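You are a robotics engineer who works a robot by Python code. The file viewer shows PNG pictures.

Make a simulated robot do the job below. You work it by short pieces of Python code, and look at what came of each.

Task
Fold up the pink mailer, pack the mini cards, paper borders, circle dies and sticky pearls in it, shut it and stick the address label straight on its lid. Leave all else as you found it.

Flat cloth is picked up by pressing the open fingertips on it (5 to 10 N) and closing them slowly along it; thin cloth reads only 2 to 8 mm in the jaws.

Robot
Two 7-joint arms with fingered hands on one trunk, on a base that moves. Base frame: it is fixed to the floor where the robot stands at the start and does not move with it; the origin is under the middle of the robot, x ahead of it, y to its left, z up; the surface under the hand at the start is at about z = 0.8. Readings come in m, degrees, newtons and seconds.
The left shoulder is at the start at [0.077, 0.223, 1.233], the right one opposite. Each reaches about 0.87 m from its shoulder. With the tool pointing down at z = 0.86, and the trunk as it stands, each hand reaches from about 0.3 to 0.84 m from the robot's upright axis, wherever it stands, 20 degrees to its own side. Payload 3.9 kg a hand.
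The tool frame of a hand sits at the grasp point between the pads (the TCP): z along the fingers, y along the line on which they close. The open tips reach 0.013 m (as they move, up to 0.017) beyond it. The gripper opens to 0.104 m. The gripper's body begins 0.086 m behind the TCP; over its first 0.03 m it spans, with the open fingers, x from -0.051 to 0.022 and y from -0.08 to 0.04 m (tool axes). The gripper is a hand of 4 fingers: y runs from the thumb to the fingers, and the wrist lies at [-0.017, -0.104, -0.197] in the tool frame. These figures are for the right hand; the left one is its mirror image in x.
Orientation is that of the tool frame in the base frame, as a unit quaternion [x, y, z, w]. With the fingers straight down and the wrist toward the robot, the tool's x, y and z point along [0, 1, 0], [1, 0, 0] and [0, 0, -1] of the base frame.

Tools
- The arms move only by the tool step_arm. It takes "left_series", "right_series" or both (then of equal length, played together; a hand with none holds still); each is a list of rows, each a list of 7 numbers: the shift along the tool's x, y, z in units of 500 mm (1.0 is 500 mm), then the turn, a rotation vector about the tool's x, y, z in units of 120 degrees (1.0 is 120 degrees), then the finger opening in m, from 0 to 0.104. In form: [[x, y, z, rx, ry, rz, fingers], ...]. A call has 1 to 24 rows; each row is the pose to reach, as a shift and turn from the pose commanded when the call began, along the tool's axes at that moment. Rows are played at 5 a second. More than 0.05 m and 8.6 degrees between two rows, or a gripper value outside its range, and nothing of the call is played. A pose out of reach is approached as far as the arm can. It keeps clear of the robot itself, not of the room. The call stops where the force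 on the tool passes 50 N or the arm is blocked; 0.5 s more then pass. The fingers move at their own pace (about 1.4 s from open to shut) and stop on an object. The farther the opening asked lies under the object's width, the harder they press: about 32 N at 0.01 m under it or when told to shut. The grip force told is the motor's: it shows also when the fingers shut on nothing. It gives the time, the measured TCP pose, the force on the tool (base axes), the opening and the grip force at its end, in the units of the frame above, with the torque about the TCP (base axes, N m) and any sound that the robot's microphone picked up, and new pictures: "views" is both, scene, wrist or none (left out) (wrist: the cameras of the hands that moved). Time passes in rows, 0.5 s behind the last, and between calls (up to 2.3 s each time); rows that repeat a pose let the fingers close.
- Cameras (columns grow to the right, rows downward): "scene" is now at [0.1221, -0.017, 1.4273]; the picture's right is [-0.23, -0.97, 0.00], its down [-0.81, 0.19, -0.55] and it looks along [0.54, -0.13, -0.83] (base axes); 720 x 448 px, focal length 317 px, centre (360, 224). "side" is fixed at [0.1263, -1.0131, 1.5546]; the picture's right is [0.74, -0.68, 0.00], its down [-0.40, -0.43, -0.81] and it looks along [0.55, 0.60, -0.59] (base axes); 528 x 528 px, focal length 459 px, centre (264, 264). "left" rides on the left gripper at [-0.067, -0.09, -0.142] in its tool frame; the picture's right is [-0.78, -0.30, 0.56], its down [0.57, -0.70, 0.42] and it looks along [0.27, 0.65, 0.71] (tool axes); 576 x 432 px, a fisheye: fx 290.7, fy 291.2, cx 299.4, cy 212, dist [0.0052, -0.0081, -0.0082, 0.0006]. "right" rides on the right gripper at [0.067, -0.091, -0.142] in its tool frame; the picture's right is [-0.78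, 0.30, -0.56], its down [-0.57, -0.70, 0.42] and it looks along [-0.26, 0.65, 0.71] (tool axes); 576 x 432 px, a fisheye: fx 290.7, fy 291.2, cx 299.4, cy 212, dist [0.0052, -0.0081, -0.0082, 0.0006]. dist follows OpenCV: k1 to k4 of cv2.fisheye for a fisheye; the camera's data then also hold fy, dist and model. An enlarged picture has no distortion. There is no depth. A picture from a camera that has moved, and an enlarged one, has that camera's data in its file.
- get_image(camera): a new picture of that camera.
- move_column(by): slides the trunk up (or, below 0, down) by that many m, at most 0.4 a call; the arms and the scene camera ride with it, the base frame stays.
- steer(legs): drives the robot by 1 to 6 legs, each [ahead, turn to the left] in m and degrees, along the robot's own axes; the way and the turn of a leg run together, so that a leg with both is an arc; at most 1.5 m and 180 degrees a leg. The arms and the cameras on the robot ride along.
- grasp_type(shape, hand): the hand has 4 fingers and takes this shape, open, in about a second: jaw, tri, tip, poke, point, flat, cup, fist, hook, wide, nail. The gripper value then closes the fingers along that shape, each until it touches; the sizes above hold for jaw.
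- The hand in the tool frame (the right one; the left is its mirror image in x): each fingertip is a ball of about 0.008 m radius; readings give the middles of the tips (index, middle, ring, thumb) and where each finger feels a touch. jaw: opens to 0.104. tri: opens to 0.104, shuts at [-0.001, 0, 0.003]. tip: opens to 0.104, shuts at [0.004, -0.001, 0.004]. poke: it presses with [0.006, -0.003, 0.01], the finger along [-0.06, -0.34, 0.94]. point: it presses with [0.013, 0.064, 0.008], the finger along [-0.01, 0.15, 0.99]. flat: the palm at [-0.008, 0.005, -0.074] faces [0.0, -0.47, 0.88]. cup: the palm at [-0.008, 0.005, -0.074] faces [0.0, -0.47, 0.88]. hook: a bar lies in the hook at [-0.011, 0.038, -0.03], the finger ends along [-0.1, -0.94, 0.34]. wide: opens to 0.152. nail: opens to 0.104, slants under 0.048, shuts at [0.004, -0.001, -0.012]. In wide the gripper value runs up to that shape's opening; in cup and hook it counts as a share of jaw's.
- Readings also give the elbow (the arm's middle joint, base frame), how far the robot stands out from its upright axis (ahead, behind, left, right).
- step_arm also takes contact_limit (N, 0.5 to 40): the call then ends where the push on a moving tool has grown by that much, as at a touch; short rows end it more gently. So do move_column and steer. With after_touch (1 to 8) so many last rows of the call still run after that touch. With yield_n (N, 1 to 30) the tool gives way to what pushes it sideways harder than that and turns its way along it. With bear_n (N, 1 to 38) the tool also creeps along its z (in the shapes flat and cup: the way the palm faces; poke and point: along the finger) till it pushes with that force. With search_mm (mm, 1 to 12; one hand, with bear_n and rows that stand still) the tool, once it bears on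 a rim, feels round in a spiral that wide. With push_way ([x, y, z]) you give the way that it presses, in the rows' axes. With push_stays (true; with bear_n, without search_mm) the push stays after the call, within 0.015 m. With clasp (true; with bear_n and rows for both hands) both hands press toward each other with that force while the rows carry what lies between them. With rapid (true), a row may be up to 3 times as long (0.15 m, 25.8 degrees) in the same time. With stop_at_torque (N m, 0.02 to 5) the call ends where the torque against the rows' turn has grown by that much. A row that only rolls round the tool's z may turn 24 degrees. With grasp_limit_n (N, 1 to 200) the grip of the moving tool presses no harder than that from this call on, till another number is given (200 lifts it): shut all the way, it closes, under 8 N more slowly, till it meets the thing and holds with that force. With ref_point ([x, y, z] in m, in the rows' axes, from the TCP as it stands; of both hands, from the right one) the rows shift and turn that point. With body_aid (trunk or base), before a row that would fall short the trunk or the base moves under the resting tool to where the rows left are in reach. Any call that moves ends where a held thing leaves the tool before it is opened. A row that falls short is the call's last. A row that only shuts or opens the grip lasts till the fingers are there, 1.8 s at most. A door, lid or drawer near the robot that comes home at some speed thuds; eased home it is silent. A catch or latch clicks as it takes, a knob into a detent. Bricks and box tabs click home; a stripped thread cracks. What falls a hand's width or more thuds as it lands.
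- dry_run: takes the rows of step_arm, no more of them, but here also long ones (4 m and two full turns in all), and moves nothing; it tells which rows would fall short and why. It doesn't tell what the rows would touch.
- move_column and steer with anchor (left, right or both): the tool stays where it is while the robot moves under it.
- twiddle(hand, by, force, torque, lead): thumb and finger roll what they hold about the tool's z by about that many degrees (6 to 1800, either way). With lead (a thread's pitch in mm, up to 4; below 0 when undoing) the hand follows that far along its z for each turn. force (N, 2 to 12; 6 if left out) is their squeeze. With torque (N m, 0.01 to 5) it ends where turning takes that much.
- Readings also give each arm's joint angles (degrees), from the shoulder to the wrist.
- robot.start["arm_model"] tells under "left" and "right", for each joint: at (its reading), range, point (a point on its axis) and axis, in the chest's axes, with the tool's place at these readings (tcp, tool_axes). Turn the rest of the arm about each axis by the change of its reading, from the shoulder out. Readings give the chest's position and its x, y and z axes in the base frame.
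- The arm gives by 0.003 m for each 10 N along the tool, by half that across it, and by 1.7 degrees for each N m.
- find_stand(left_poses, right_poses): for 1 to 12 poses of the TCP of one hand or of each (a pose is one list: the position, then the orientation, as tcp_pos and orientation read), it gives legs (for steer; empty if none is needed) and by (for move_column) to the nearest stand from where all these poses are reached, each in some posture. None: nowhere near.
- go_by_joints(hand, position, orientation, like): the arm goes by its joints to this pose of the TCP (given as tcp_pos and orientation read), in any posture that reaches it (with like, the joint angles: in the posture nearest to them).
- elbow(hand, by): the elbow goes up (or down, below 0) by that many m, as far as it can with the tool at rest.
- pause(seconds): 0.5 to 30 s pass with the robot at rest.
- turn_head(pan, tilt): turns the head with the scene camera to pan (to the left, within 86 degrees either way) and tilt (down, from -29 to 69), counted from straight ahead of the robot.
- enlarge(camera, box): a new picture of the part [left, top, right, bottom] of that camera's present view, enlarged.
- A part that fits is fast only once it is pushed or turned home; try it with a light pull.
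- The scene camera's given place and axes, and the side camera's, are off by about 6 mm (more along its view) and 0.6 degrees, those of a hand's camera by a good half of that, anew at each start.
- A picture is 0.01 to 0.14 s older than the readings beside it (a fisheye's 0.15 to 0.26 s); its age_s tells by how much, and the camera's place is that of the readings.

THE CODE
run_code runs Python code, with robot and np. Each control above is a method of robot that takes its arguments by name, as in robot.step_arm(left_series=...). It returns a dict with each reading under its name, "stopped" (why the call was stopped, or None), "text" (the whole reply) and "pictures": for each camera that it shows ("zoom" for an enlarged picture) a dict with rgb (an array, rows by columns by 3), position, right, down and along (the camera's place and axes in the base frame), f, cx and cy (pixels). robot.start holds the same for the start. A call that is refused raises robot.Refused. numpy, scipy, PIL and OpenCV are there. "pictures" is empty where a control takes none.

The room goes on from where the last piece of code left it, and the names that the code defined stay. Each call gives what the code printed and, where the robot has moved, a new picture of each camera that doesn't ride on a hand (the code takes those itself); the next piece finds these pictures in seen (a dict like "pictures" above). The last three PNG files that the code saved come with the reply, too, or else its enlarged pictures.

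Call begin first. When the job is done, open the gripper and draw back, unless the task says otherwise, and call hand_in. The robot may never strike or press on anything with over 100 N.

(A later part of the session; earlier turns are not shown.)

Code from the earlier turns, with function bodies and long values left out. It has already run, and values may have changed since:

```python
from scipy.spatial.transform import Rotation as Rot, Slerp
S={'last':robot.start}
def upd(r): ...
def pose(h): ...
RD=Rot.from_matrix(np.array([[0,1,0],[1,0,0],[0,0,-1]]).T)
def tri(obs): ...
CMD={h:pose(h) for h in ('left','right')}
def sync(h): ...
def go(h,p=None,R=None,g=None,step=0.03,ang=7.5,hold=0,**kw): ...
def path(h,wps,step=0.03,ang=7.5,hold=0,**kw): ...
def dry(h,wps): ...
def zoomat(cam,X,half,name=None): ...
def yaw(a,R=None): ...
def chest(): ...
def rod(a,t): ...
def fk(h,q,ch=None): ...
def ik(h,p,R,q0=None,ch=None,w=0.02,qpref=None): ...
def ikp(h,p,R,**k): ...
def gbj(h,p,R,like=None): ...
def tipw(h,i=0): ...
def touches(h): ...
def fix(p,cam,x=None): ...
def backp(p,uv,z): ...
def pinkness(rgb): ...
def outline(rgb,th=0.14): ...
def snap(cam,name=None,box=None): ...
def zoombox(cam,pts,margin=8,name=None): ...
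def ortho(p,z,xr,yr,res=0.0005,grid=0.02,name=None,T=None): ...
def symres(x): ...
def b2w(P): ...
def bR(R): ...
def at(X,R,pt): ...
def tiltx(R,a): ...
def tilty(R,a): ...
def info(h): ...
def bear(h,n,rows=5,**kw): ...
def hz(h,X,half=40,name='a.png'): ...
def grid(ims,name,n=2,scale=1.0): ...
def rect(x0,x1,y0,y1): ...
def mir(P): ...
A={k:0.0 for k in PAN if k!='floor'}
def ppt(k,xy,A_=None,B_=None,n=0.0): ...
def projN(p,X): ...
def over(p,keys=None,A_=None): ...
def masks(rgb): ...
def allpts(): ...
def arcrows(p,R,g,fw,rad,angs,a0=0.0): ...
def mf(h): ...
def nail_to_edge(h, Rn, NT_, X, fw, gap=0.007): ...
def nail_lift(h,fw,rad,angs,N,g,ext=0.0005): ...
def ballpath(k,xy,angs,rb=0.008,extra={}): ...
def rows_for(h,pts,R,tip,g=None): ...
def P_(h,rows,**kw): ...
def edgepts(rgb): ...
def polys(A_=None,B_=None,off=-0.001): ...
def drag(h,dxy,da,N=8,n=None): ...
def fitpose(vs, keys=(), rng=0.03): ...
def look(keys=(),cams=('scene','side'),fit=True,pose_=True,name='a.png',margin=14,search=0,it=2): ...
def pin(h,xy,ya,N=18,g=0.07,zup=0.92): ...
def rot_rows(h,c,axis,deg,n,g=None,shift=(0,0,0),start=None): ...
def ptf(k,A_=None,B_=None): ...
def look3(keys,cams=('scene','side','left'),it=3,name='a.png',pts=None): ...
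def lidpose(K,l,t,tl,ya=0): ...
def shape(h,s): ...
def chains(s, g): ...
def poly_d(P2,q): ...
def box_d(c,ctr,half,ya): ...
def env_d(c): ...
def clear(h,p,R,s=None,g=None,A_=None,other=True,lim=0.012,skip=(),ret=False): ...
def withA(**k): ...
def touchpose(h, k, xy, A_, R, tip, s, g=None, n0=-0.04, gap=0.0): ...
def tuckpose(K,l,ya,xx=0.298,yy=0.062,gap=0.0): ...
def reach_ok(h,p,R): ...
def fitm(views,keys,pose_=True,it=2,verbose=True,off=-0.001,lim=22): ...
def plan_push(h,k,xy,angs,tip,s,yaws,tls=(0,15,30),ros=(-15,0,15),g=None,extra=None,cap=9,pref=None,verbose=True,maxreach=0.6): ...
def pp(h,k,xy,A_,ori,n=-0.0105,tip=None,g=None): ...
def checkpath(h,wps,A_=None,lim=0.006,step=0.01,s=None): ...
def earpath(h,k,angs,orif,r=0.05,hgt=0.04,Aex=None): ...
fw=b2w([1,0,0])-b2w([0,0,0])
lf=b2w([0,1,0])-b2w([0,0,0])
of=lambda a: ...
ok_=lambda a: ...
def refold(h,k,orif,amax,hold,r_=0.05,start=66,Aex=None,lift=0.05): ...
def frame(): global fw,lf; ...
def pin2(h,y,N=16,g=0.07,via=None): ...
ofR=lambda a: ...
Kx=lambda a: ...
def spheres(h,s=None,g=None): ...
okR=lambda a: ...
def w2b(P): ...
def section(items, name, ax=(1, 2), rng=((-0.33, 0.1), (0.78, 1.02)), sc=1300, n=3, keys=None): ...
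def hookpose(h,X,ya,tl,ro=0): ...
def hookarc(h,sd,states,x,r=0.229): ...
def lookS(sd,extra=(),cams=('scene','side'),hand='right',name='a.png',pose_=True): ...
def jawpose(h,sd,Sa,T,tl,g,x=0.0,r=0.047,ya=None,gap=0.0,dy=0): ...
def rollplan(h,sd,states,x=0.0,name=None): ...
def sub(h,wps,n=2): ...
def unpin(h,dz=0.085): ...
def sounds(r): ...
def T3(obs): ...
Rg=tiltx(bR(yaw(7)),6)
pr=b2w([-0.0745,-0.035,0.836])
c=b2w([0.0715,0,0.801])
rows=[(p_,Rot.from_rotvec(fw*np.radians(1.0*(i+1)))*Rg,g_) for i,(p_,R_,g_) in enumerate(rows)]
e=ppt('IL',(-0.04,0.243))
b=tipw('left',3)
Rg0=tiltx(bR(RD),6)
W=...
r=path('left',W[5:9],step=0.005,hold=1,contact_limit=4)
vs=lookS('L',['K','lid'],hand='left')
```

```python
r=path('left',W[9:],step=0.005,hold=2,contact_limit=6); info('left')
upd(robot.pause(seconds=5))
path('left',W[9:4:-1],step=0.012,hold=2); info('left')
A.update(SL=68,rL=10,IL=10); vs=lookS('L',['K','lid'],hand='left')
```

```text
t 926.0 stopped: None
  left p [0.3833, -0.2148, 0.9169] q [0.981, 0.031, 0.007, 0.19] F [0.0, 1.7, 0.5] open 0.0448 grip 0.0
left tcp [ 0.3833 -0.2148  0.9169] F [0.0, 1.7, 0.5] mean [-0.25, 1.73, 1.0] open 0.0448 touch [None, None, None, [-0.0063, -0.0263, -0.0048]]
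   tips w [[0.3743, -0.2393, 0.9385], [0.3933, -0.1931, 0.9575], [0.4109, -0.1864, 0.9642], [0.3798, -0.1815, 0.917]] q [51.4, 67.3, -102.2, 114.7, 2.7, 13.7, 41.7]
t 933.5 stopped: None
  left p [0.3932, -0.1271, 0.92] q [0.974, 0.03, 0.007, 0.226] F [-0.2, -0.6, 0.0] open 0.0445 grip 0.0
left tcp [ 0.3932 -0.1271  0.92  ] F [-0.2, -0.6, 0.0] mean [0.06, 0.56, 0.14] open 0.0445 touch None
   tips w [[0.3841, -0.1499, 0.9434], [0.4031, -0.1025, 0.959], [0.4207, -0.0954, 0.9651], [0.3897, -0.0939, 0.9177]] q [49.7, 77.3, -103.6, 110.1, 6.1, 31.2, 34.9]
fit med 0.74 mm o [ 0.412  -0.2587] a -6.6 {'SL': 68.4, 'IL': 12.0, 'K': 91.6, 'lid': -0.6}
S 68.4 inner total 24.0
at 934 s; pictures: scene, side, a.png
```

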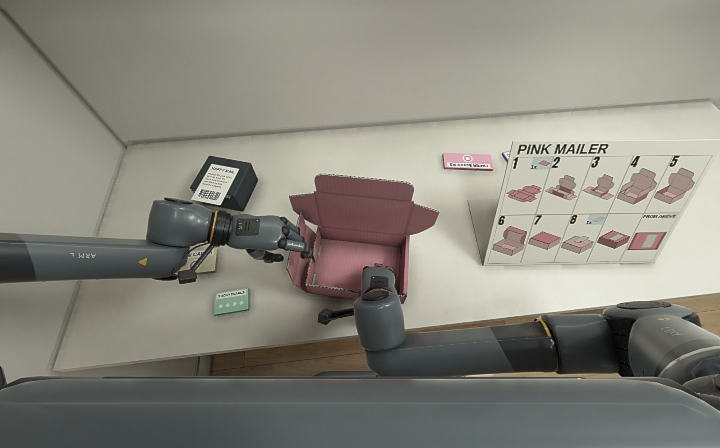

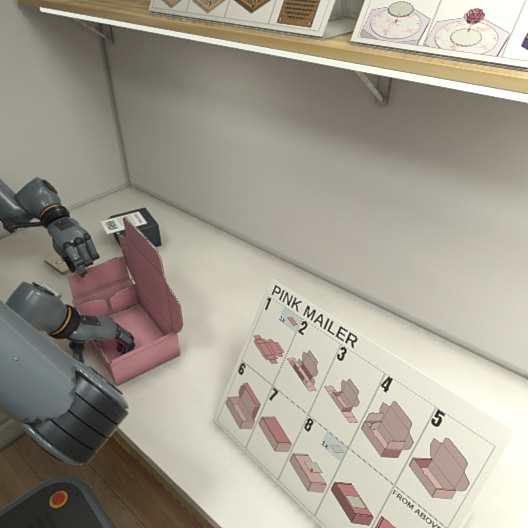

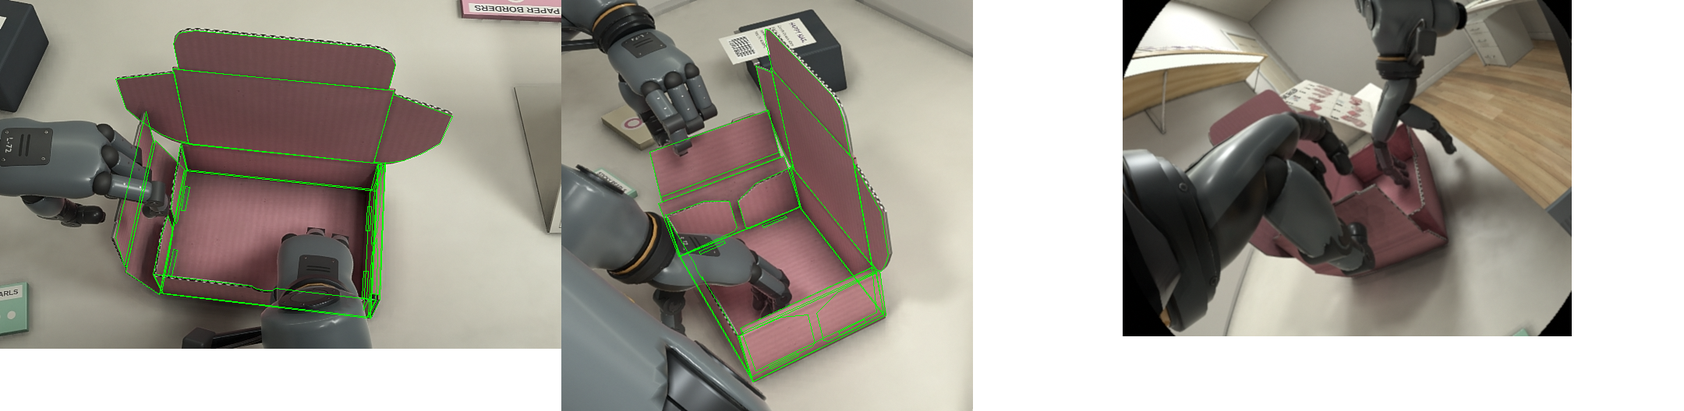

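```python
stL=[(68,23,-48,0.062,dict(gap=0.012,ya=-80)),(68,23,-48,0.062,dict(ya=-80)),(82,25,-45,0.062,dict(ya=-84)),(91,35,-42,0.062,dict(ya=-87)),(91,55,-36,0.062),(91,75,-30,0.062),(91,92,-25,0.062),(91,108,-20,0.056),(91,122,-14,None),(91,135,-8,None),(91,148,-3,None),(91,160,0,None),(91,170,0,None)]
WLr=rollplan('left','L',stL,x=-0.008)
p,R=CMD['left']
pre=(b2w([-0.025,0.225,0.955]),tiltx(bR(yaw(-80)),-35),0.045)
wps=[(p+[0,0.004,0.035],R,0.045),pre]
print(checkpath('left',wps,lim=0.02), clear('left',pre[0],pre[1],'jaw',0.104,lim=0.03))
print(dry('left',wps+WLr))
path('left',wps,step=0.02,quiet=True)
shape('left','jaw'); go('left',g=0.062,hold=3,quiet=True); sync('left')
print(checkpath('left',[WLr[0]],lim=0.03))
path('left',[WLr[0]],step=0.015,hold=1); info('left')
path('left',WLr[1:7],step=0.006,ang=3,hold=2); info('left'); info('right')
A.update(SL=91,rL=46,IL=46); vs=lookS('L',['K','F'],hand='left')
```

```text
(68, 23, -48, 0.062, {'gap': 0.012, 'ya': -80}) g 0.062 [-0.013  0.185  0.891] {'IL': (11.8, 'itip')}
(68, 23, -48, 0.062, {'ya': -80}) g 0.062 [-0.013  0.173  0.891] {'IL': (-0.2, 'itip')}
(82, 25, -45, 0.062, {'ya': -84}) g 0.062 [-0.011  0.144  0.897] {'IL': (-0.0, 'itip')}
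(91, 35, -42, 0.062, {'ya': -87}) g 0.062 [-0.01   0.118  0.896] {'IL': (-0.0, 'mtip')}
(91, 55, -36, 0.062) g 0.062 [-0.008  0.105  0.889] {'IL': (-0.5, 'mtip')}
(91, 75, -30, 0.062) g 0.062 [-0.008  0.097  0.879] {'eFL': (14.1, 'ttip'), 'SL': (12.1, 'ttip'), 'IL': (-0.0, 'mtip')}
(91, 92, -25, 0.062) g 0.062 [-0.008  0.093  0.869] {'eFL': (11.4, 'ttip'), 'SL': (9.9, 'ttip'), 'IL': (-0.0, 'mtip')}
(91, 108, -20, 0.056) g 0.056 [-0.008  0.09   0.859] {'eFL': (7.3, 'ttip'), 'eKL': (11.9, 'ttip'), 'SL': (5.7, 'ttip'), 'IL': (-0.2, 'itip')}
(91, 122, -14, None) g 0.048 [-0.008  0.089  0.852] {'eFL': (3.7, 'ttip'), 'eKL': (9.0, 'ttip'), 'SL': (2.0, 'ttip'), 'IL': (-0.1, 'itip')}
(91, 135, -8, None) g 0.042 [-0.008  0.091  0.846] {'eFL': (3.4, 'ttip'), 'eKL': (8.8, 'ttip'), 'SL': (1.7, 'ttip'), 'IL': (-0.5, 'itip')}
(91, 148, -3, None) g 0.035 [-0.008  0.093  0.84 ] {'eFL': (2.4, 'ttip'), 'eKL': (8.1, 'ttip'), 'SL': (0.6, 'ttip'), 'rL': (14.8, 't1'), 'IL': (-0.1, 'itip')}
(91, 160, 0, None) g 0.027 [-0.008  0.096  0.834] {'eFL': (1.8, 'ttip'), 'eKL': (7.7, 'ttip'), 'SL': (-0.1, 'ttip'), 'rL': (14.2, 't1'), 'IL': (-0.0, 'itip')}
(91, 170, 0, None) g 0.019 [-0.008  0.1    0.829] {'floor': (13.7, 'mtip'), 'eFL': (1.9, 'ttip'), 'eKL': (7.9, 'ttip'), 'SL': (-0.1, 'ttip'), 'IL': (-0.4, 'itip')}
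{'IL': (15.0, 'm2')} {}
every row is in reach
left fingertips at the last pose, as now bent (base frame): [[0.401, -0.186, 0.841], [0.426, -0.155, 0.876], [0.445, -0.154, 0.884], [0.417, -0.126, 0.843]]
left jaw 0.0925 [[-0.0118, 0.0583, 0.003], [0.0114, 0.0532, 0.0052], [0.0339, 0.0497, 0.003], [-0.0006, -0.0597, 0.0013]]
{'IL': (13.5, 'itip')}
t 940.3 stopped: None
  left p [0.42, -0.0733, 0.8927] q [0.914, 0.026, 0.009, 0.404] F [0.3, 0.0, 0.3] open 0.0628 grip 0.1
left tcp [ 0.42   -0.0733  0.8927] F [0.3, 0.0, 0.3] mean None open 0.0628 touch None
   tips w [[0.4117, -0.1026, 0.9186], [0.4331, -0.1023, 0.9189], [0.4552, -0.0975, 0.921], [0.4184, -0.0493, 0.8611]] q [39.7, 64.9, -101.2, 79.9, 17.6, 68.2, 23.7]
t 945.4 stopped: None
  left p [0.4146, -0.1653, 0.8695] q [0.974, -0.055, -0.014, 0.218] F [-0.4, 0.3, 1.3] open 0.0636 grip 0.0
left tcp [ 0.4146 -0.1653  0.8695] F [-0.4, 0.3, 1.3] mean [-0.02, 0.72, 1.42] open 0.0636 touch [None, [0.0122, 0.0393, 0.0125], None, None]
   tips w [[0.4006, -0.2004, 0.8824], [0.4217, -0.2044, 0.883], [0.4442, -0.2039, 0.8858], [0.4183, -0.1312, 0.8494]] q [55.2, 60.3, -109.5, 92.5, 4.0, 38.4, 36.8]
right tcp [ 0.3377 -0.2837  0.8183] F [-3.8, -2.3, 18.7] mean [-2.77, -1.75, 18.71] open 0.0694 touch [None, [-0.0106, 0.043, 0.0131], None, None]
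   tips w [[0.381, -0.2779, 0.812], [0.3795, -0.3001, 0.8111], [0.376, -0.3217, 0.8149], [0.2946, -0.279, 0.8182]] q [23.2, 38.3, -91.3, 114.5, -10.5, -82.8, 105.3]
fit med 0.68 mm o [ 0.412 -0.259] a -6.5 {'SL': 93.1, 'IL': 42.9, 'K': 91.6, 'F': 88.6}
S 93.1 inner total 85.5
at 945 s; pictures: scene, side, a.png
```

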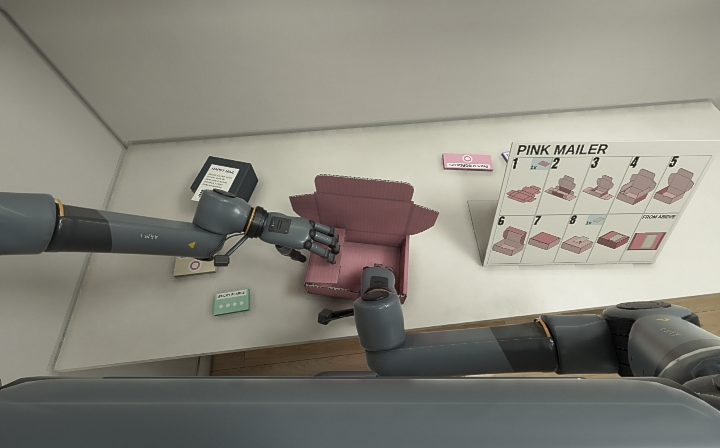

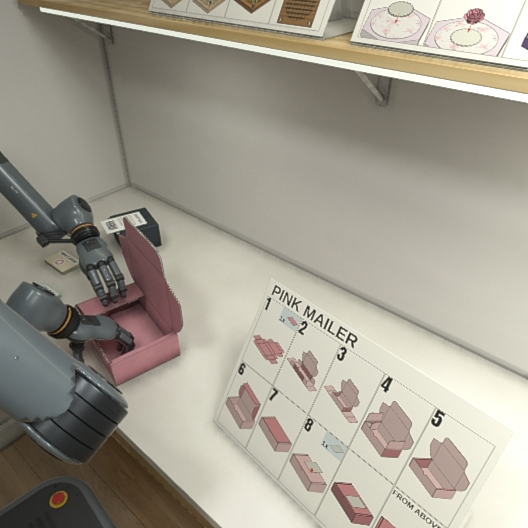

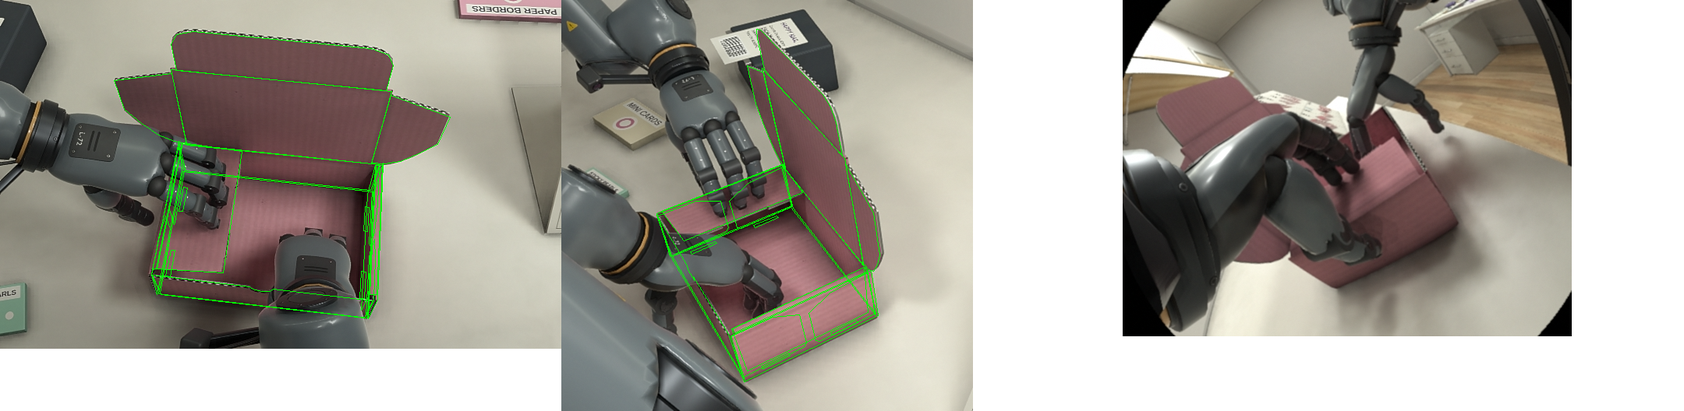

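```python
W2=[(w[0]+[0,0,0.002*(i>1)],w[1],w[2]) for i,w in enumerate(WLr[7:])]
rows=sub('left',W2[:4]); r=P_('left',rows+[rows[-1]]*2,contact_limit=8,grasp_limit_n=15); info('left'); print(sounds(r))
if not r['stopped'] and r['left_grip_force']<10:
    rows=sub('left',W2[4:]); r=P_('left',rows+[rows[-1]]*2,contact_limit=8); info('left'); print(sounds(r))
A.update(SL=91,rL=84,IL=84); vs=look(['K','F'],name=None)
XcL=b2w([-0.069,0.104,0.865])
grid([over(vs[0]),zoomat('right',XcL,30)['rgb'],zoomat('side',b2w([0,0.10,0.83]),40)['rgb'],zoomat('scene',XcL,14)['rgb']],'a.png')
```

```text
t 948.0 stopped: None
  left p [0.4155, -0.1638, 0.8431] q [0.998, -0.057, 0.0, 0.026] F [0.1, 2.9, 3.9] open 0.0343 grip 6.8
left tcp [ 0.4155 -0.1638  0.8431] F [0.1, 2.9, 3.9] mean [-0.02, 1.45, 3.22] open 0.0343 touch [[-0.0091, 0.0197, 0.008], None, [0.031, 0.0171, 0.0039], [0.0004, -0.0161, 0.0026]]
   tips w [[0.4032, -0.1867, 0.8403], [0.4235, -0.191, 0.84], [0.4447, -0.1891, 0.8444], [0.4183, -0.1412, 0.84]] q [71.5, 54.2, -124.7, 97.8, -5.1, 17.1, 54.0]
{}
t 949.5 stopped: None
  left p [0.4155, -0.1577, 0.8349] q [0.998, -0.056, 0.001, 0.0] F [0.2, 3.9, 9.5] open 0.0262 grip 15.2
left tcp [ 0.4155 -0.1577  0.8349] F [0.2, 3.9, 9.5] mean [0.03, 3.96, 9.82] open 0.0262 touch [[-0.0083, 0.0127, 0.0051], [0.0111, 0.0128, 0.0055], [0.0307, 0.0127, 0.0021], [-0.0001, -0.0094, 0.0008]]
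   tips w [[0.4052, -0.1742, 0.8321], [0.4241, -0.1775, 0.8323], [0.445, -0.1789, 0.8351], [0.4176, -0.141, 0.8338]] q [73.3, 52.6, -127.3, 97.1, -5.5, 15.6, 55.9]
{}
fit med 0.85 mm o [ 0.4139 -0.2592] a -6.4 {'K': 92.0, 'F': 86.8}
at 950 s; pictures: scene, side, a.png
```

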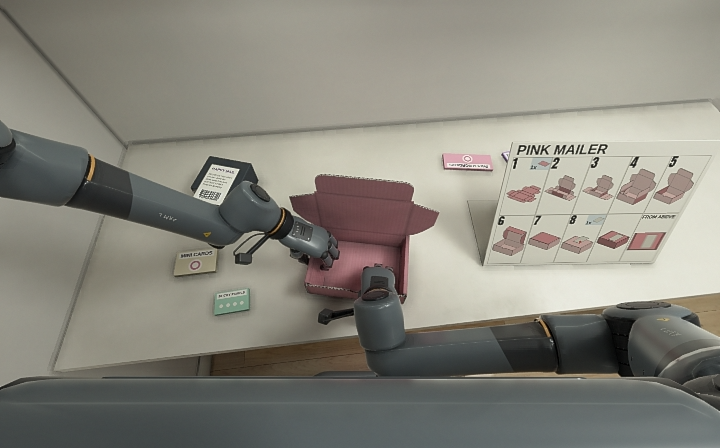

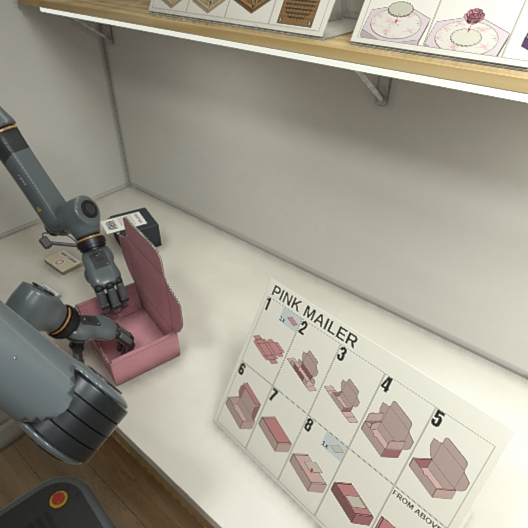

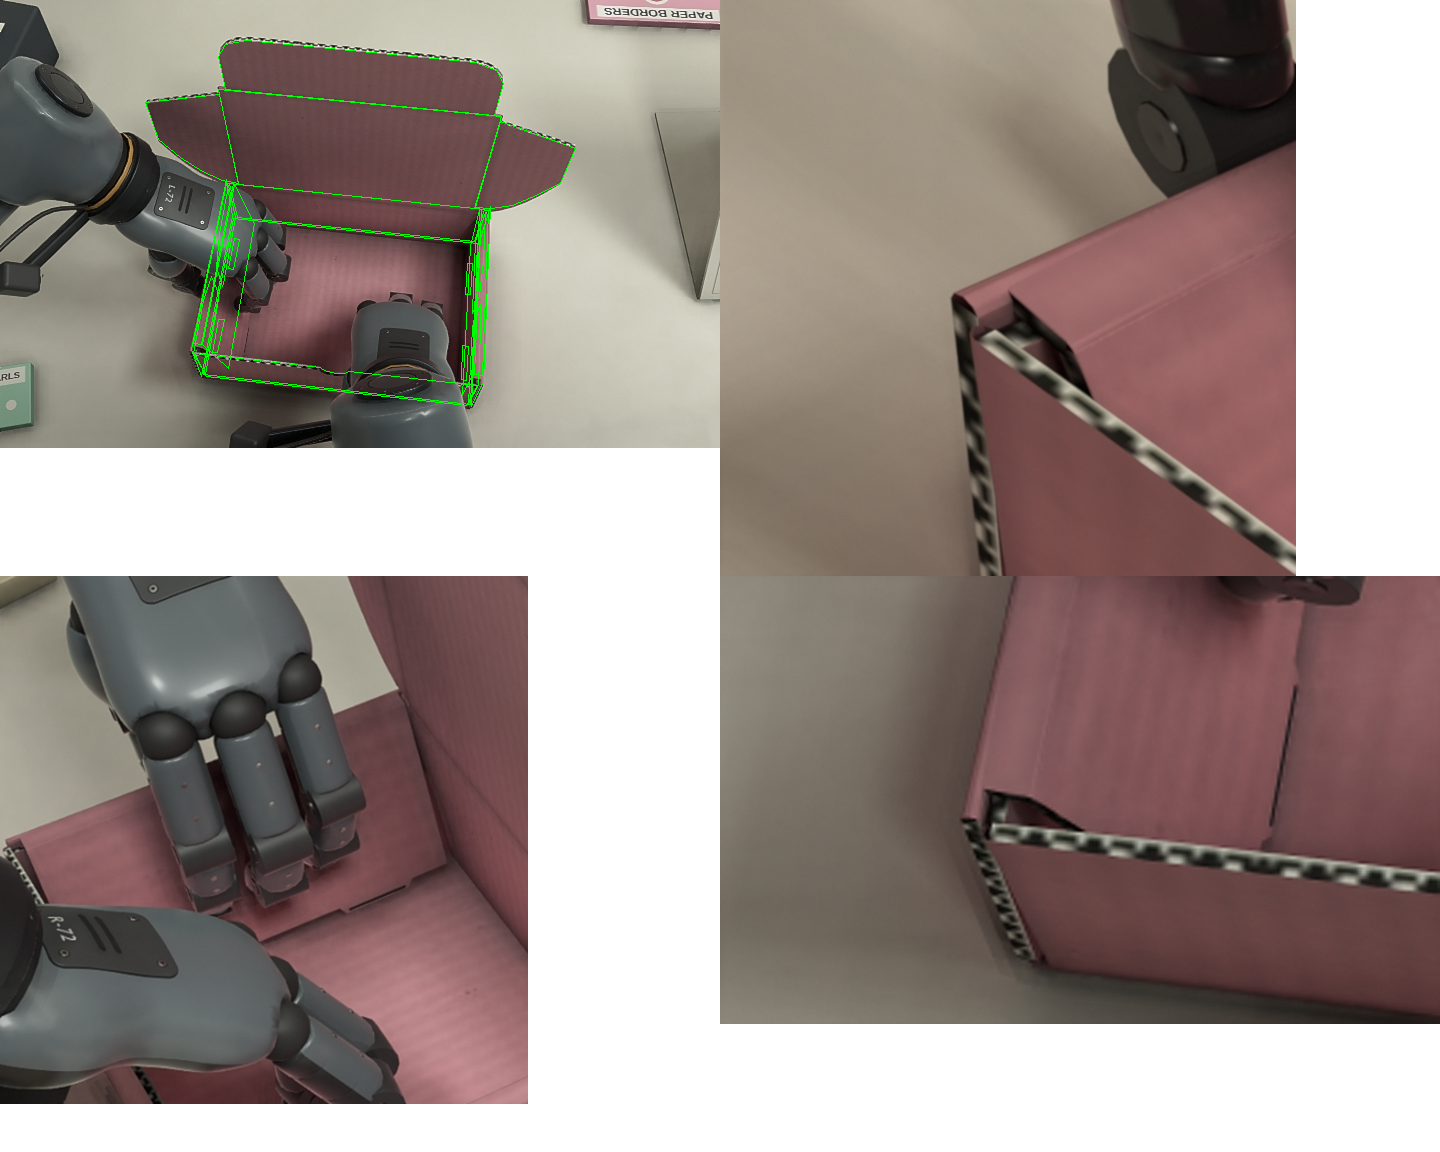

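```python
frame()
p,R=CMD['left']; go('left',p+[0,0,0.003]-lf*0.001,step=0.0015,hold=1,quiet=True); info('left')
r=go('left',g=0.008,hold=3,grasp_limit_n=30,quiet=True); info('left'); print(sounds(r),r['left_grip_force'])
zs=[zoomat('right',XcL,24)]
for i in range(3):
    t=S['last']['left_touch'][3]; p,R=pose('left'); c=p+R.apply(t) if t else p
    rows=rot_rows('left',c,fw,-5,4,shift=(0,0,0.0003))
    r=P_('left',rows+[rows[-1]],quiet=True,contact_limit=9); info('left'); print(sounds(r),r['stopped'],r['left_grip_force'],r['left_wrist_torque'])
    zs.append(zoomat('right',XcL,24))
    if sounds(r) or r['stopped'] or r['left_opening']<0.018: break
grid([z['rgb'] for z in zs],'a.png')
```

```text
left tcp [ 0.4154 -0.1578  0.8354] F [1.0, 2.5, 4.7] mean None open 0.026 touch [[-0.0077, 0.013, 0.0047], [0.0108, 0.0132, 0.0048], [0.0314, 0.0119, 0.0018], [0.0004, -0.0098, 0.001]]
   tips w [[0.4051, -0.1743, 0.8326], [0.424, -0.1776, 0.8328], [0.4449, -0.179, 0.8355], [0.4175, -0.1411, 0.8343]] q [73.5, 52.7, -127.4, 97.3, -5.5, 15.5, 56.0]
left tcp [ 0.4151 -0.1571  0.8359] F [-0.4, 7.0, 6.3] mean [-0.03, 4.76, 5.46] open 0.0199 touch [[-0.0081, 0.0118, 0.0034], [0.0111, 0.0115, 0.0038], [0.0308, 0.011, 0.001], [0.0002, -0.0089, 0.0016]]
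   tips w [[0.4052, -0.1726, 0.8331], [0.4248, -0.1751, 0.8334], [0.4443, -0.1764, 0.8359], [0.4165, -0.1433, 0.8349]] q [73.5, 52.7, -127.5, 97.3, -5.5, 15.6, 56.0]
{} 30.3
left tcp [ 0.4162 -0.1561  0.8354] F [0.5, 8.7, 3.5] mean None open 0.0191 touch [[-0.0087, 0.0091, 0.0024], [0.0103, 0.0093, 0.0015], [0.0308, 0.0093, -0.0013], [0.0004, -0.0081, 0.0008]]
   tips w [[0.4074, -0.1692, 0.8338], [0.4258, -0.1723, 0.8341], [0.4455, -0.1746, 0.8364], [0.4171, -0.1438, 0.8339]] q [68.6, 55.1, -123.0, 95.9, -4.6, 19.4, 51.5]
{} None 29.5 [0.06, -0.01, 0.02]
left tcp [ 0.4173 -0.1529  0.8358] F [1.9, 10.2, 0.4] mean None open 0.0154 touch [[-0.0084, 0.0062, 0.0023], [0.0099, 0.0065, 0.0001], [0.0308, 0.0072, -0.0027], [-0.0002, -0.0039, 0.0004]]
   tips w [[0.4075, -0.1632, 0.8353], [0.4277, -0.1675, 0.8369], [0.4476, -0.1686, 0.839], [0.4186, -0.1436, 0.8344]] q [63.7, 56.8, -118.6, 93.9, -3.0, 24.1, 46.9]
{} None 24.8 [0.07, -0.02, -0.06]
at 955 s; pictures: scene, side, a.png
```

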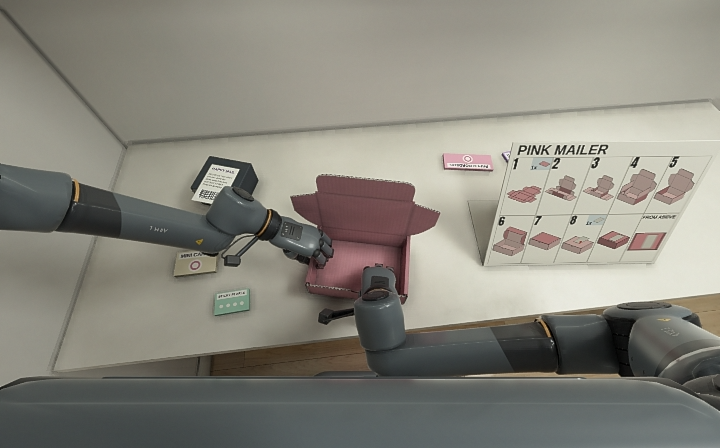

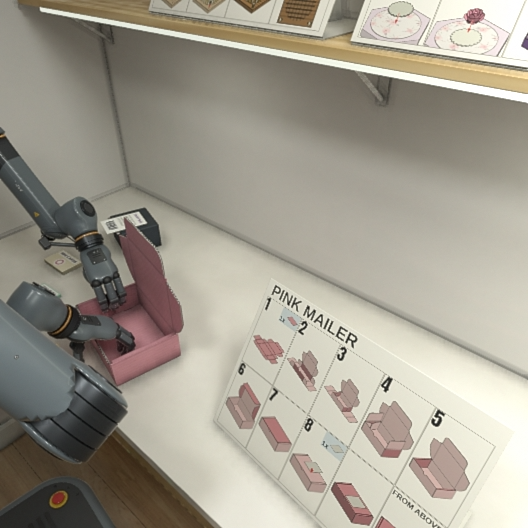

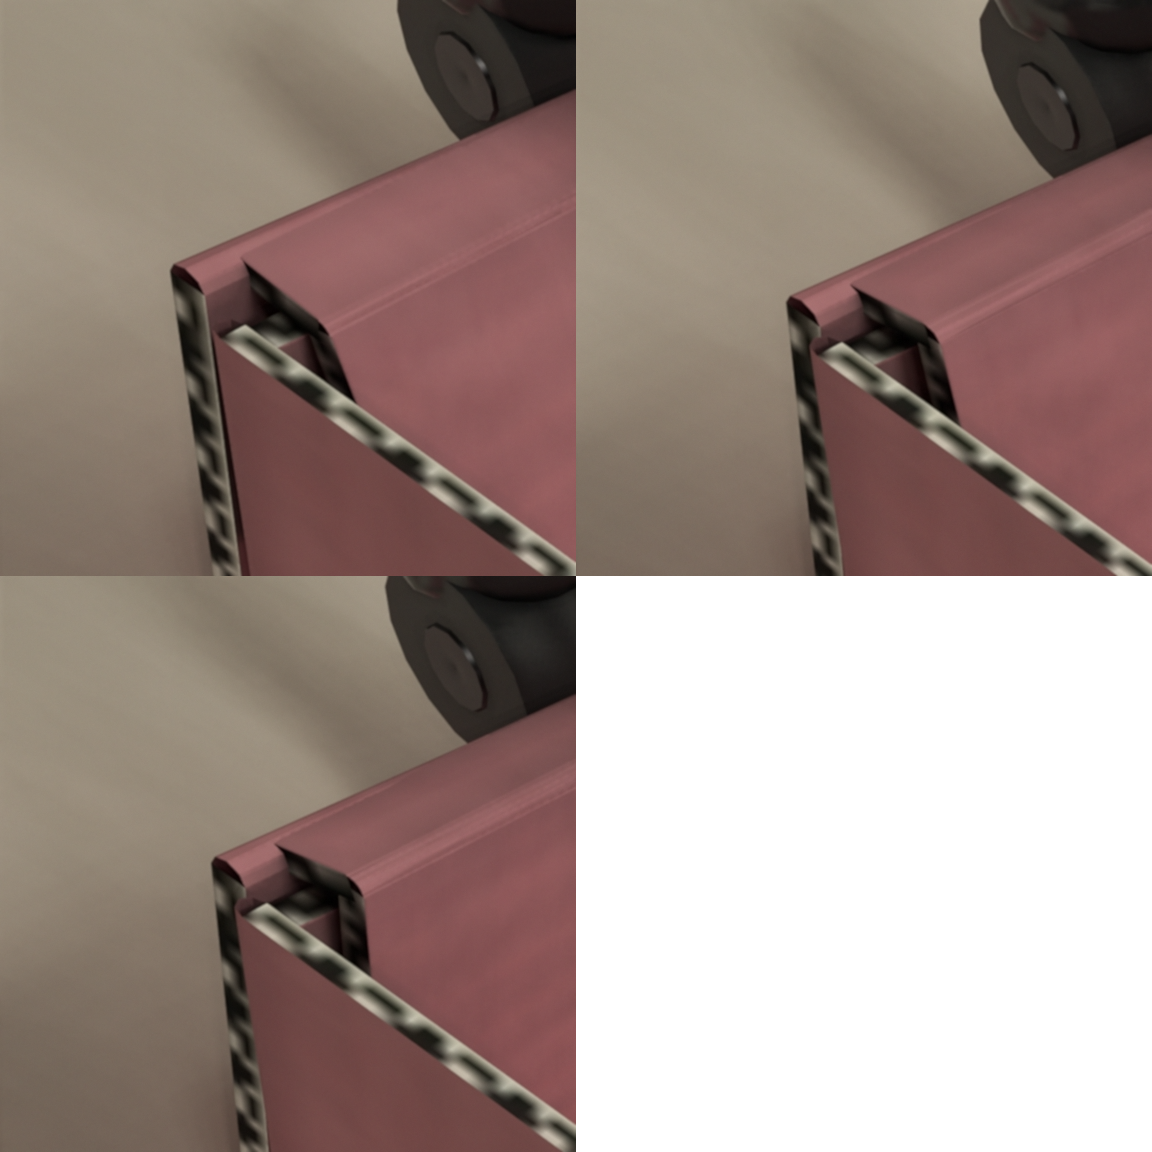

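```python
p,R=CMD['left']
r=go('left',p+lf*0.003,step=0.001,hold=1,quiet=True); info('left'); print(sounds(r))
r=go('left',g=0.0,hold=4,quiet=True); info('left'); print(sounds(r),r['left_grip_force'])
zs=[zoomat('right',XcL,24),zoomat('side',b2w([0,0.10,0.83]),40),zoomat('scene',XcL,14)]
grid([z['rgb'] for z in zs],'a.png')
```

```text
left tcp [ 0.4169 -0.1522  0.8362] F [1.2, 5.6, 1.2] mean None open 0.0122 touch [[-0.0077, 0.0055, 0.0028], [0.0107, 0.0062, 0.0011], [0.0312, 0.0069, -0.0006], [-0.0004, -0.0039, 0.002]]
   tips w [[0.4078, -0.1625, 0.835], [0.4272, -0.1653, 0.8357], [0.4473, -0.1675, 0.8374], [0.4178, -0.1425, 0.8336]] q [63.7, 57.0, -118.5, 93.9, -3.0, 24.5, 46.8]
{}
left tcp [ 0.4168 -0.1522  0.8362] F [1.2, 5.8, 0.2] mean [1.49, 5.54, 0.55] open 0.0101 touch [[-0.0076, 0.0046, 0.0026], [0.0113, 0.006, 0.0006], [0.0299, 0.0061, -0.0019], [0.0, -0.0037, 0.0022]]
   tips w [[0.4079, -0.1616, 0.8351], [0.4269, -0.1649, 0.836], [0.4456, -0.1674, 0.8393], [0.4172, -0.1433, 0.8334]] q [63.7, 56.9, -118.5, 93.9, -3.1, 24.5, 46.8]
{} 29.9
at 957 s; pictures: scene, side, a.png
```

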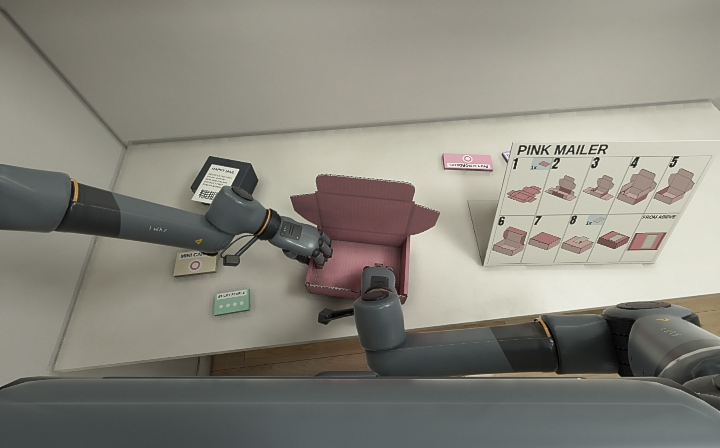

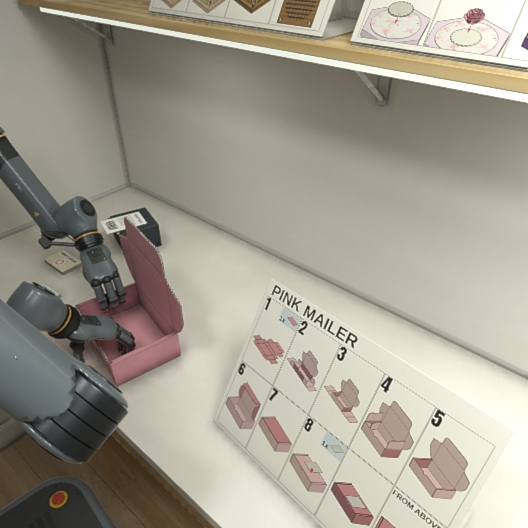

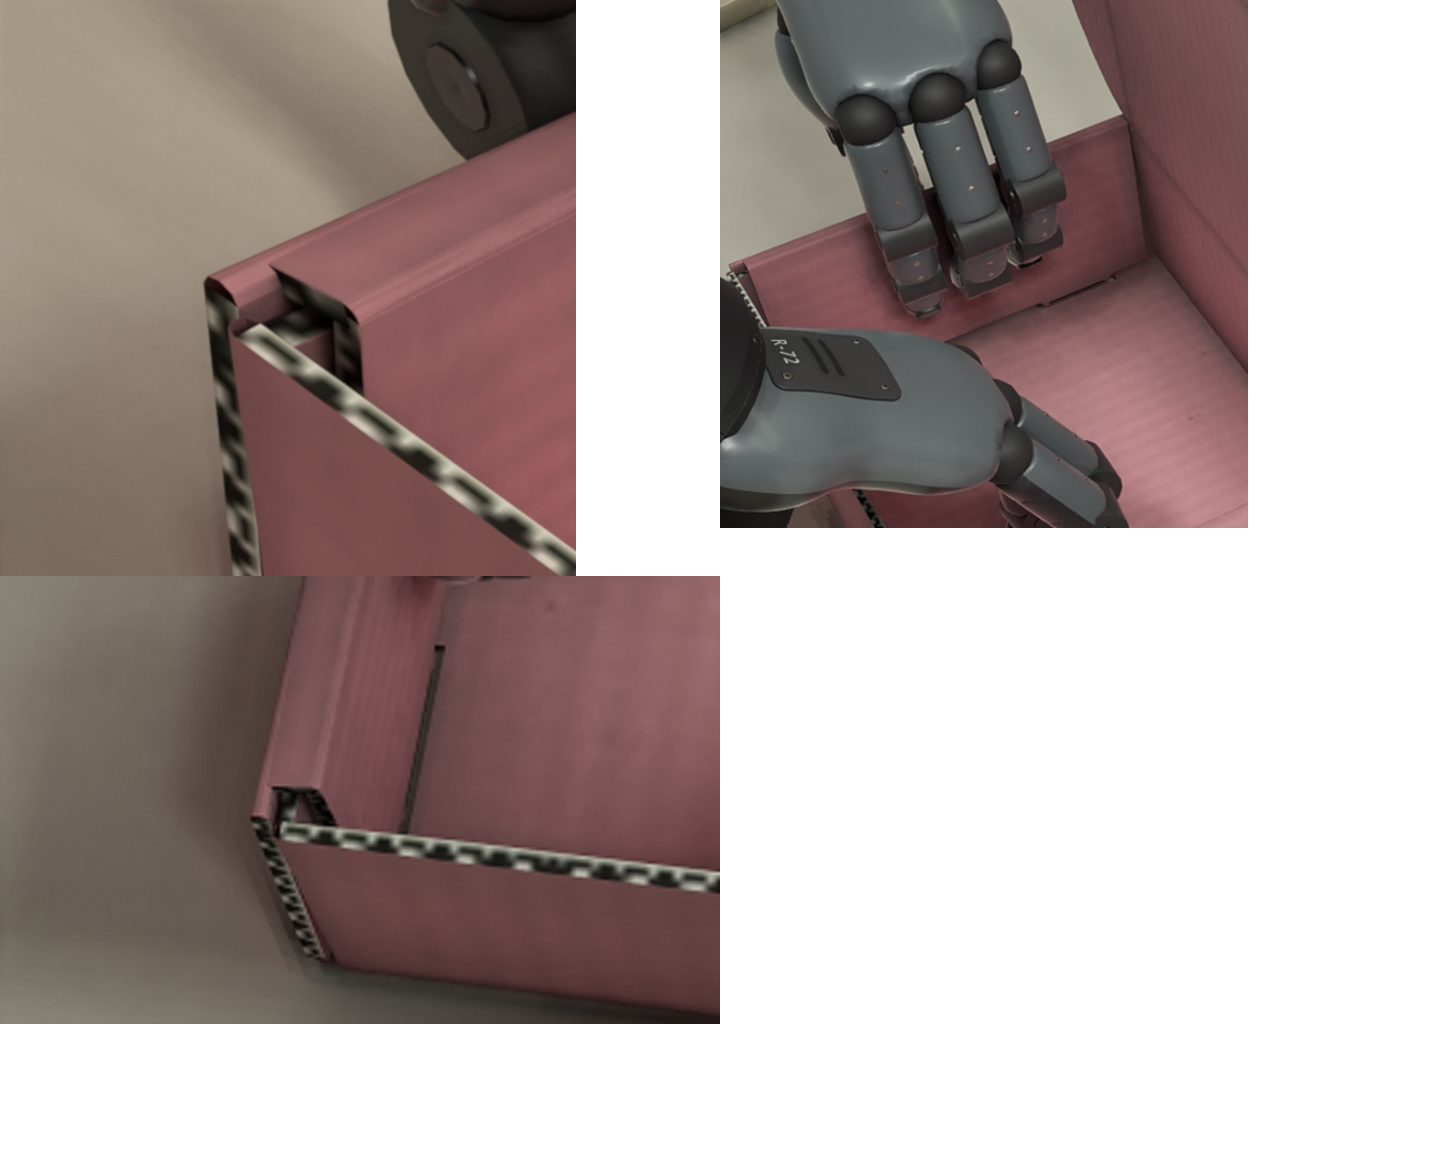

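```python
p,R=CMD['left']; go('left',p+lf*0.001,hold=1,quiet=True)
zs=[]
for i in range(3):
    t=S['last']['left_touch'][3]; p,R=pose('left'); c=p+R.apply(t) if t else p
    rows=rot_rows('left',c,fw,5,4,shift=(0,0,-0.0008)+lf*0.0006)
    r=P_('left',rows+[rows[-1]],quiet=True,contact_limit=12); info('left'); print(sounds(r),r['stopped'],r['left_grip_force'],r['left_wrist_torque'])
    zs.append(zoomat('right',XcL,24))
    if sounds(r) or r['stopped']: break
zs.append(zoomat('side',b2w([0,0.10,0.83]),40))
grid([z['rgb'] for z in zs],'a.png')
```

```text
left tcp [ 0.4167 -0.1522  0.8361] F [1.5, 3.0, 2.2] mean None open 0.0098 touch [[-0.0081, 0.0057, 0.0028], [0.0106, 0.0061, 0.0015], [0.031, 0.0062, 0.0002], [-0.0003, -0.0049, 0.0024]]
   tips w [[0.4077, -0.1614, 0.8342], [0.4268, -0.1649, 0.835], [0.4454, -0.1677, 0.8382], [0.4172, -0.1431, 0.834]] q [68.1, 55.6, -122.5, 95.5, -4.8, 20.7, 51.1]
{} None 30.7 [-0.05, 0.02, -0.04]
left tcp [ 0.4168 -0.1525  0.8358] F [1.2, 2.0, 6.9] mean None open 0.0097 touch [[-0.0081, 0.0055, 0.0031], [0.0116, 0.0065, 0.0011], [0.0304, 0.0056, 0.0], [-0.0001, -0.0032, 0.0015]]
   tips w [[0.4079, -0.1615, 0.833], [0.4262, -0.1652, 0.8352], [0.4454, -0.1682, 0.8369], [0.4173, -0.1433, 0.8345]] q [73.4, 53.1, -127.4, 97.0, -6.2, 16.4, 55.9]
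{} None 29.8 [-0.06, 0.04, -0.03]
left tcp [ 0.4168 -0.1527  0.8357] F [2.1, -1.1, 5.6] mean None open 0.0098 touch [[-0.0073, 0.0055, 0.0033], [0.0109, 0.005, 0.002], [0.03, 0.0045, -0.0006], [0.0008, -0.0042, 0.0006]]
   tips w [[0.4079, -0.1615, 0.8321], [0.4263, -0.1653, 0.8341], [0.4448, -0.1661, 0.8359], [0.4179, -0.1428, 0.8358]] q [79.1, 49.6, -132.8, 98.3, -6.5, 12.4, 61.0]
{'heard': 'click, click'} None 30.3 [-0.08, 0.03, -0.03]
at 962 s; pictures: scene, side, a.png
```

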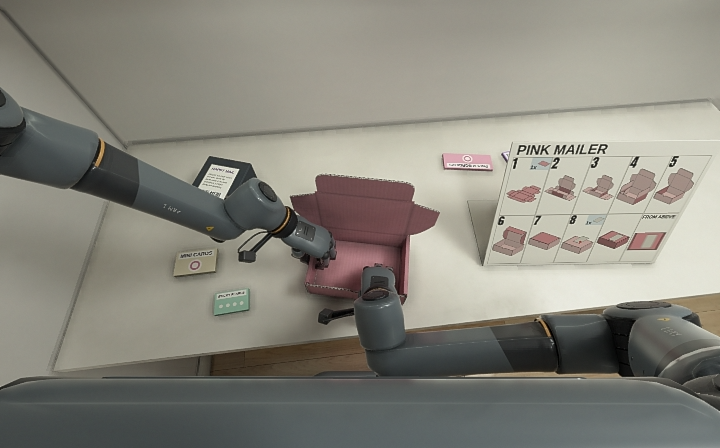

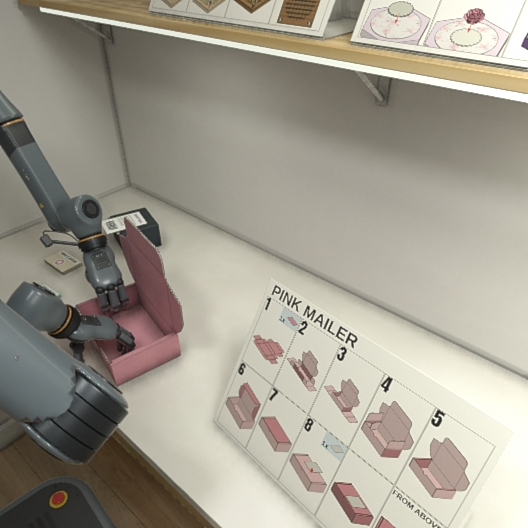

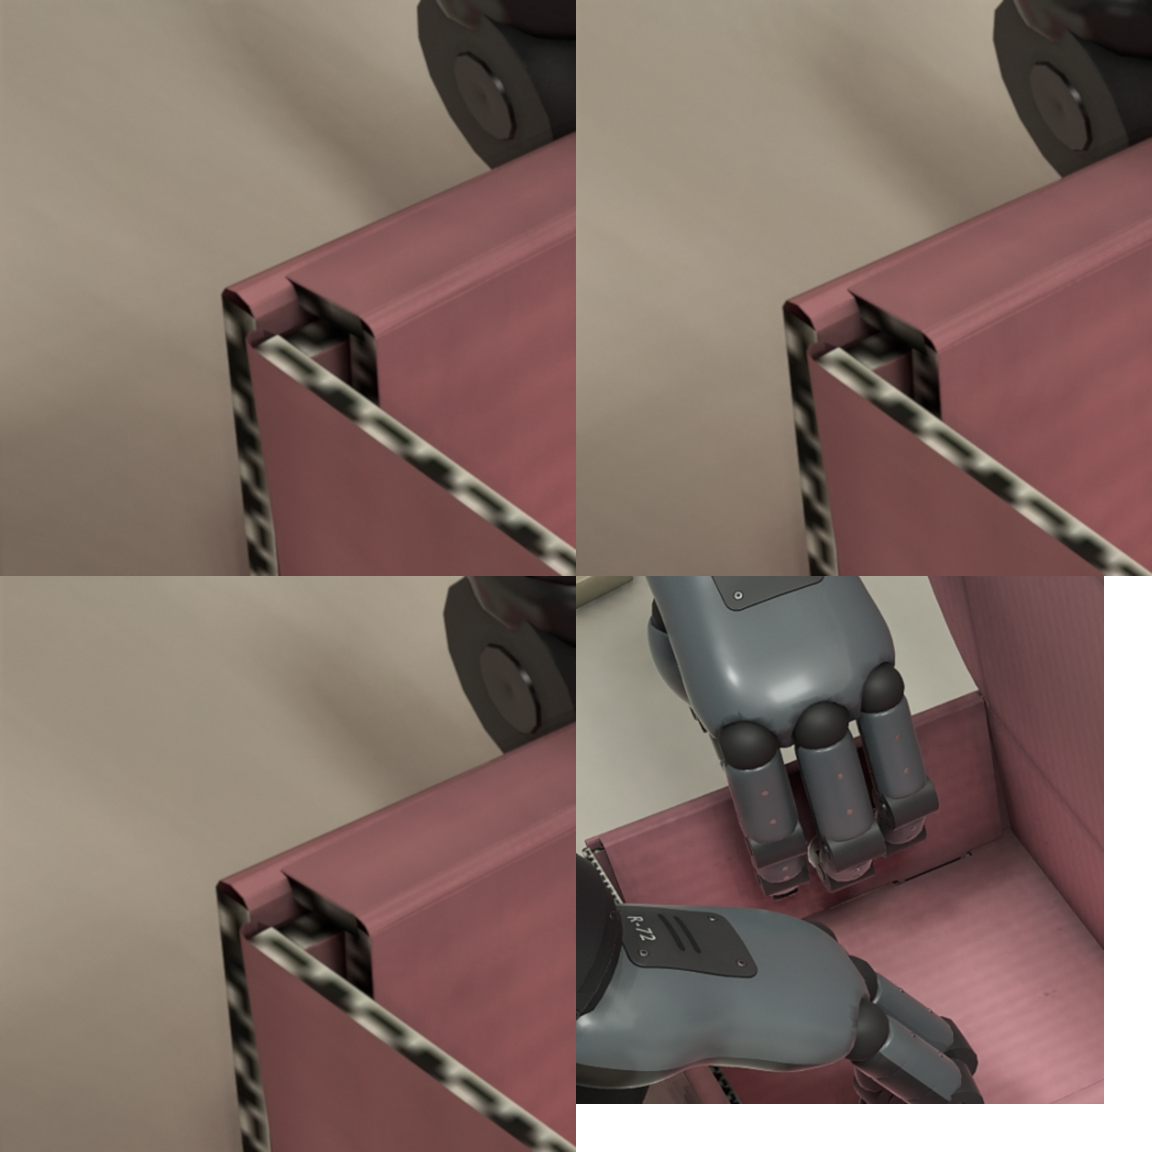

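```python
r=go('left',g=0.035,hold=4,quiet=True); info('left'); print(sounds(r)); sync('left')
A.update(SL=90,rL=90,IL=90)
vs=look(['K','F','lid'],name=None)
zs=[zoomat('right',XcL,24)]
p,R=CMD['left']
Rr_=tiltx(bR(yaw(-90)),-5)
tipm=np.array([0.0,0.026,0.004])
w1=(p+[0,0,0.055],R,0.035); w2=(at(b2w([-0.012,0.1025,0.887]),Rr_,tipm),Rr_,0.035)
print(checkpath('left',[w1,w2],lim=0.012))
path('left',[w1,w2],step=0.01,hold=1,quiet=True); print([w2b(tipw('left',i)).round(4) for i in range(4)])
p,R=CMD['left']
r=go('left',p-[0,0,0.018],step=0.002,contact_limit=3,quiet=True); info('left')
pw=[float(x) for x in CMD['left'][1].inv().apply([0,0,-1])]
r=bear('left',18,rows=8,push_way=pw,quiet=True); info('left'); print(sounds(r),[w2b(tipw('left',i)).round(4) for i in range(4)])
zs.append(zoomat('right',XcL,24))
p,R=CMD['left']; r=go('left',p+[0,0,0.03],step=0.006,hold=1,quiet=True); sync('left'); print(sounds(r))
zs.append(zoomat('right',XcL,24)); zs.append(zoomat('side',b2w([0,0.10,0.83]),40))
grid([z['rgb'] for z in zs],'a.png')
```

```text
left tcp [ 0.416  -0.154   0.8364] F [-0.9, -0.3, 0.8] mean [0.06, -0.24, 0.23] open 0.0348 touch None
   tips w [[0.4047, -0.1775, 0.8305], [0.4238, -0.1795, 0.8302], [0.4454, -0.1828, 0.8343], [0.4189, -0.1278, 0.8368]] q [79.3, 49.5, -132.9, 98.3, -6.4, 12.4, 61.2]
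{'heard': 'click, click'}
fit med 0.75 mm o [ 0.4117 -0.2603] a -6.7 {'K': 90.5, 'F': 89.1, 'lid': 0.5}
{'IL': (8.0, 'mtip'), 'rL': (6.7, 'mtip'), 'SL': (9.3, 'mtip')}
[array([-0.0204,  0.1031,  0.8822]), array([-0.0012,  0.1033,  0.8818]), array([0.0206, 0.1032, 0.8859]), array([-0.0121,  0.1545,  0.8799])]
left tcp [ 0.4142 -0.1297  0.8776] F [-0.7, -0.3, 1.0] mean None open 0.0351 touch [None, [0.0127, 0.0231, 0.0131], None, None]
   tips w [[0.4028, -0.1539, 0.8759], [0.4219, -0.1559, 0.8755], [0.4436, -0.1585, 0.8796], [0.417, -0.1038, 0.8736]] q [75.5, 62.7, -126.8, 102.8, -5.8, 22.2, 52.8]
left tcp [ 0.4152 -0.1343  0.8784] F [-1.9, 0.7, 19.3] mean [-1.64, 0.23, 15.47] open 0.036 touch [None, [0.0102, 0.0226, 0.0127], None, None]
   tips w [[0.4037, -0.1584, 0.8772], [0.4224, -0.1595, 0.8782], [0.4444, -0.1632, 0.8813], [0.4182, -0.1085, 0.8738]] q [73.5, 62.7, -125.1, 102.0, -5.4, 22.9, 51.1]
{} [array([-0.0198,  0.1002,  0.8772]), array([-0.0011,  0.1013,  0.8782]), array([0.0212, 0.1002, 0.8813]), array([-0.0112,  0.1515,  0.8738])]
{}
at 973 s; pictures: scene, side, a.png
```

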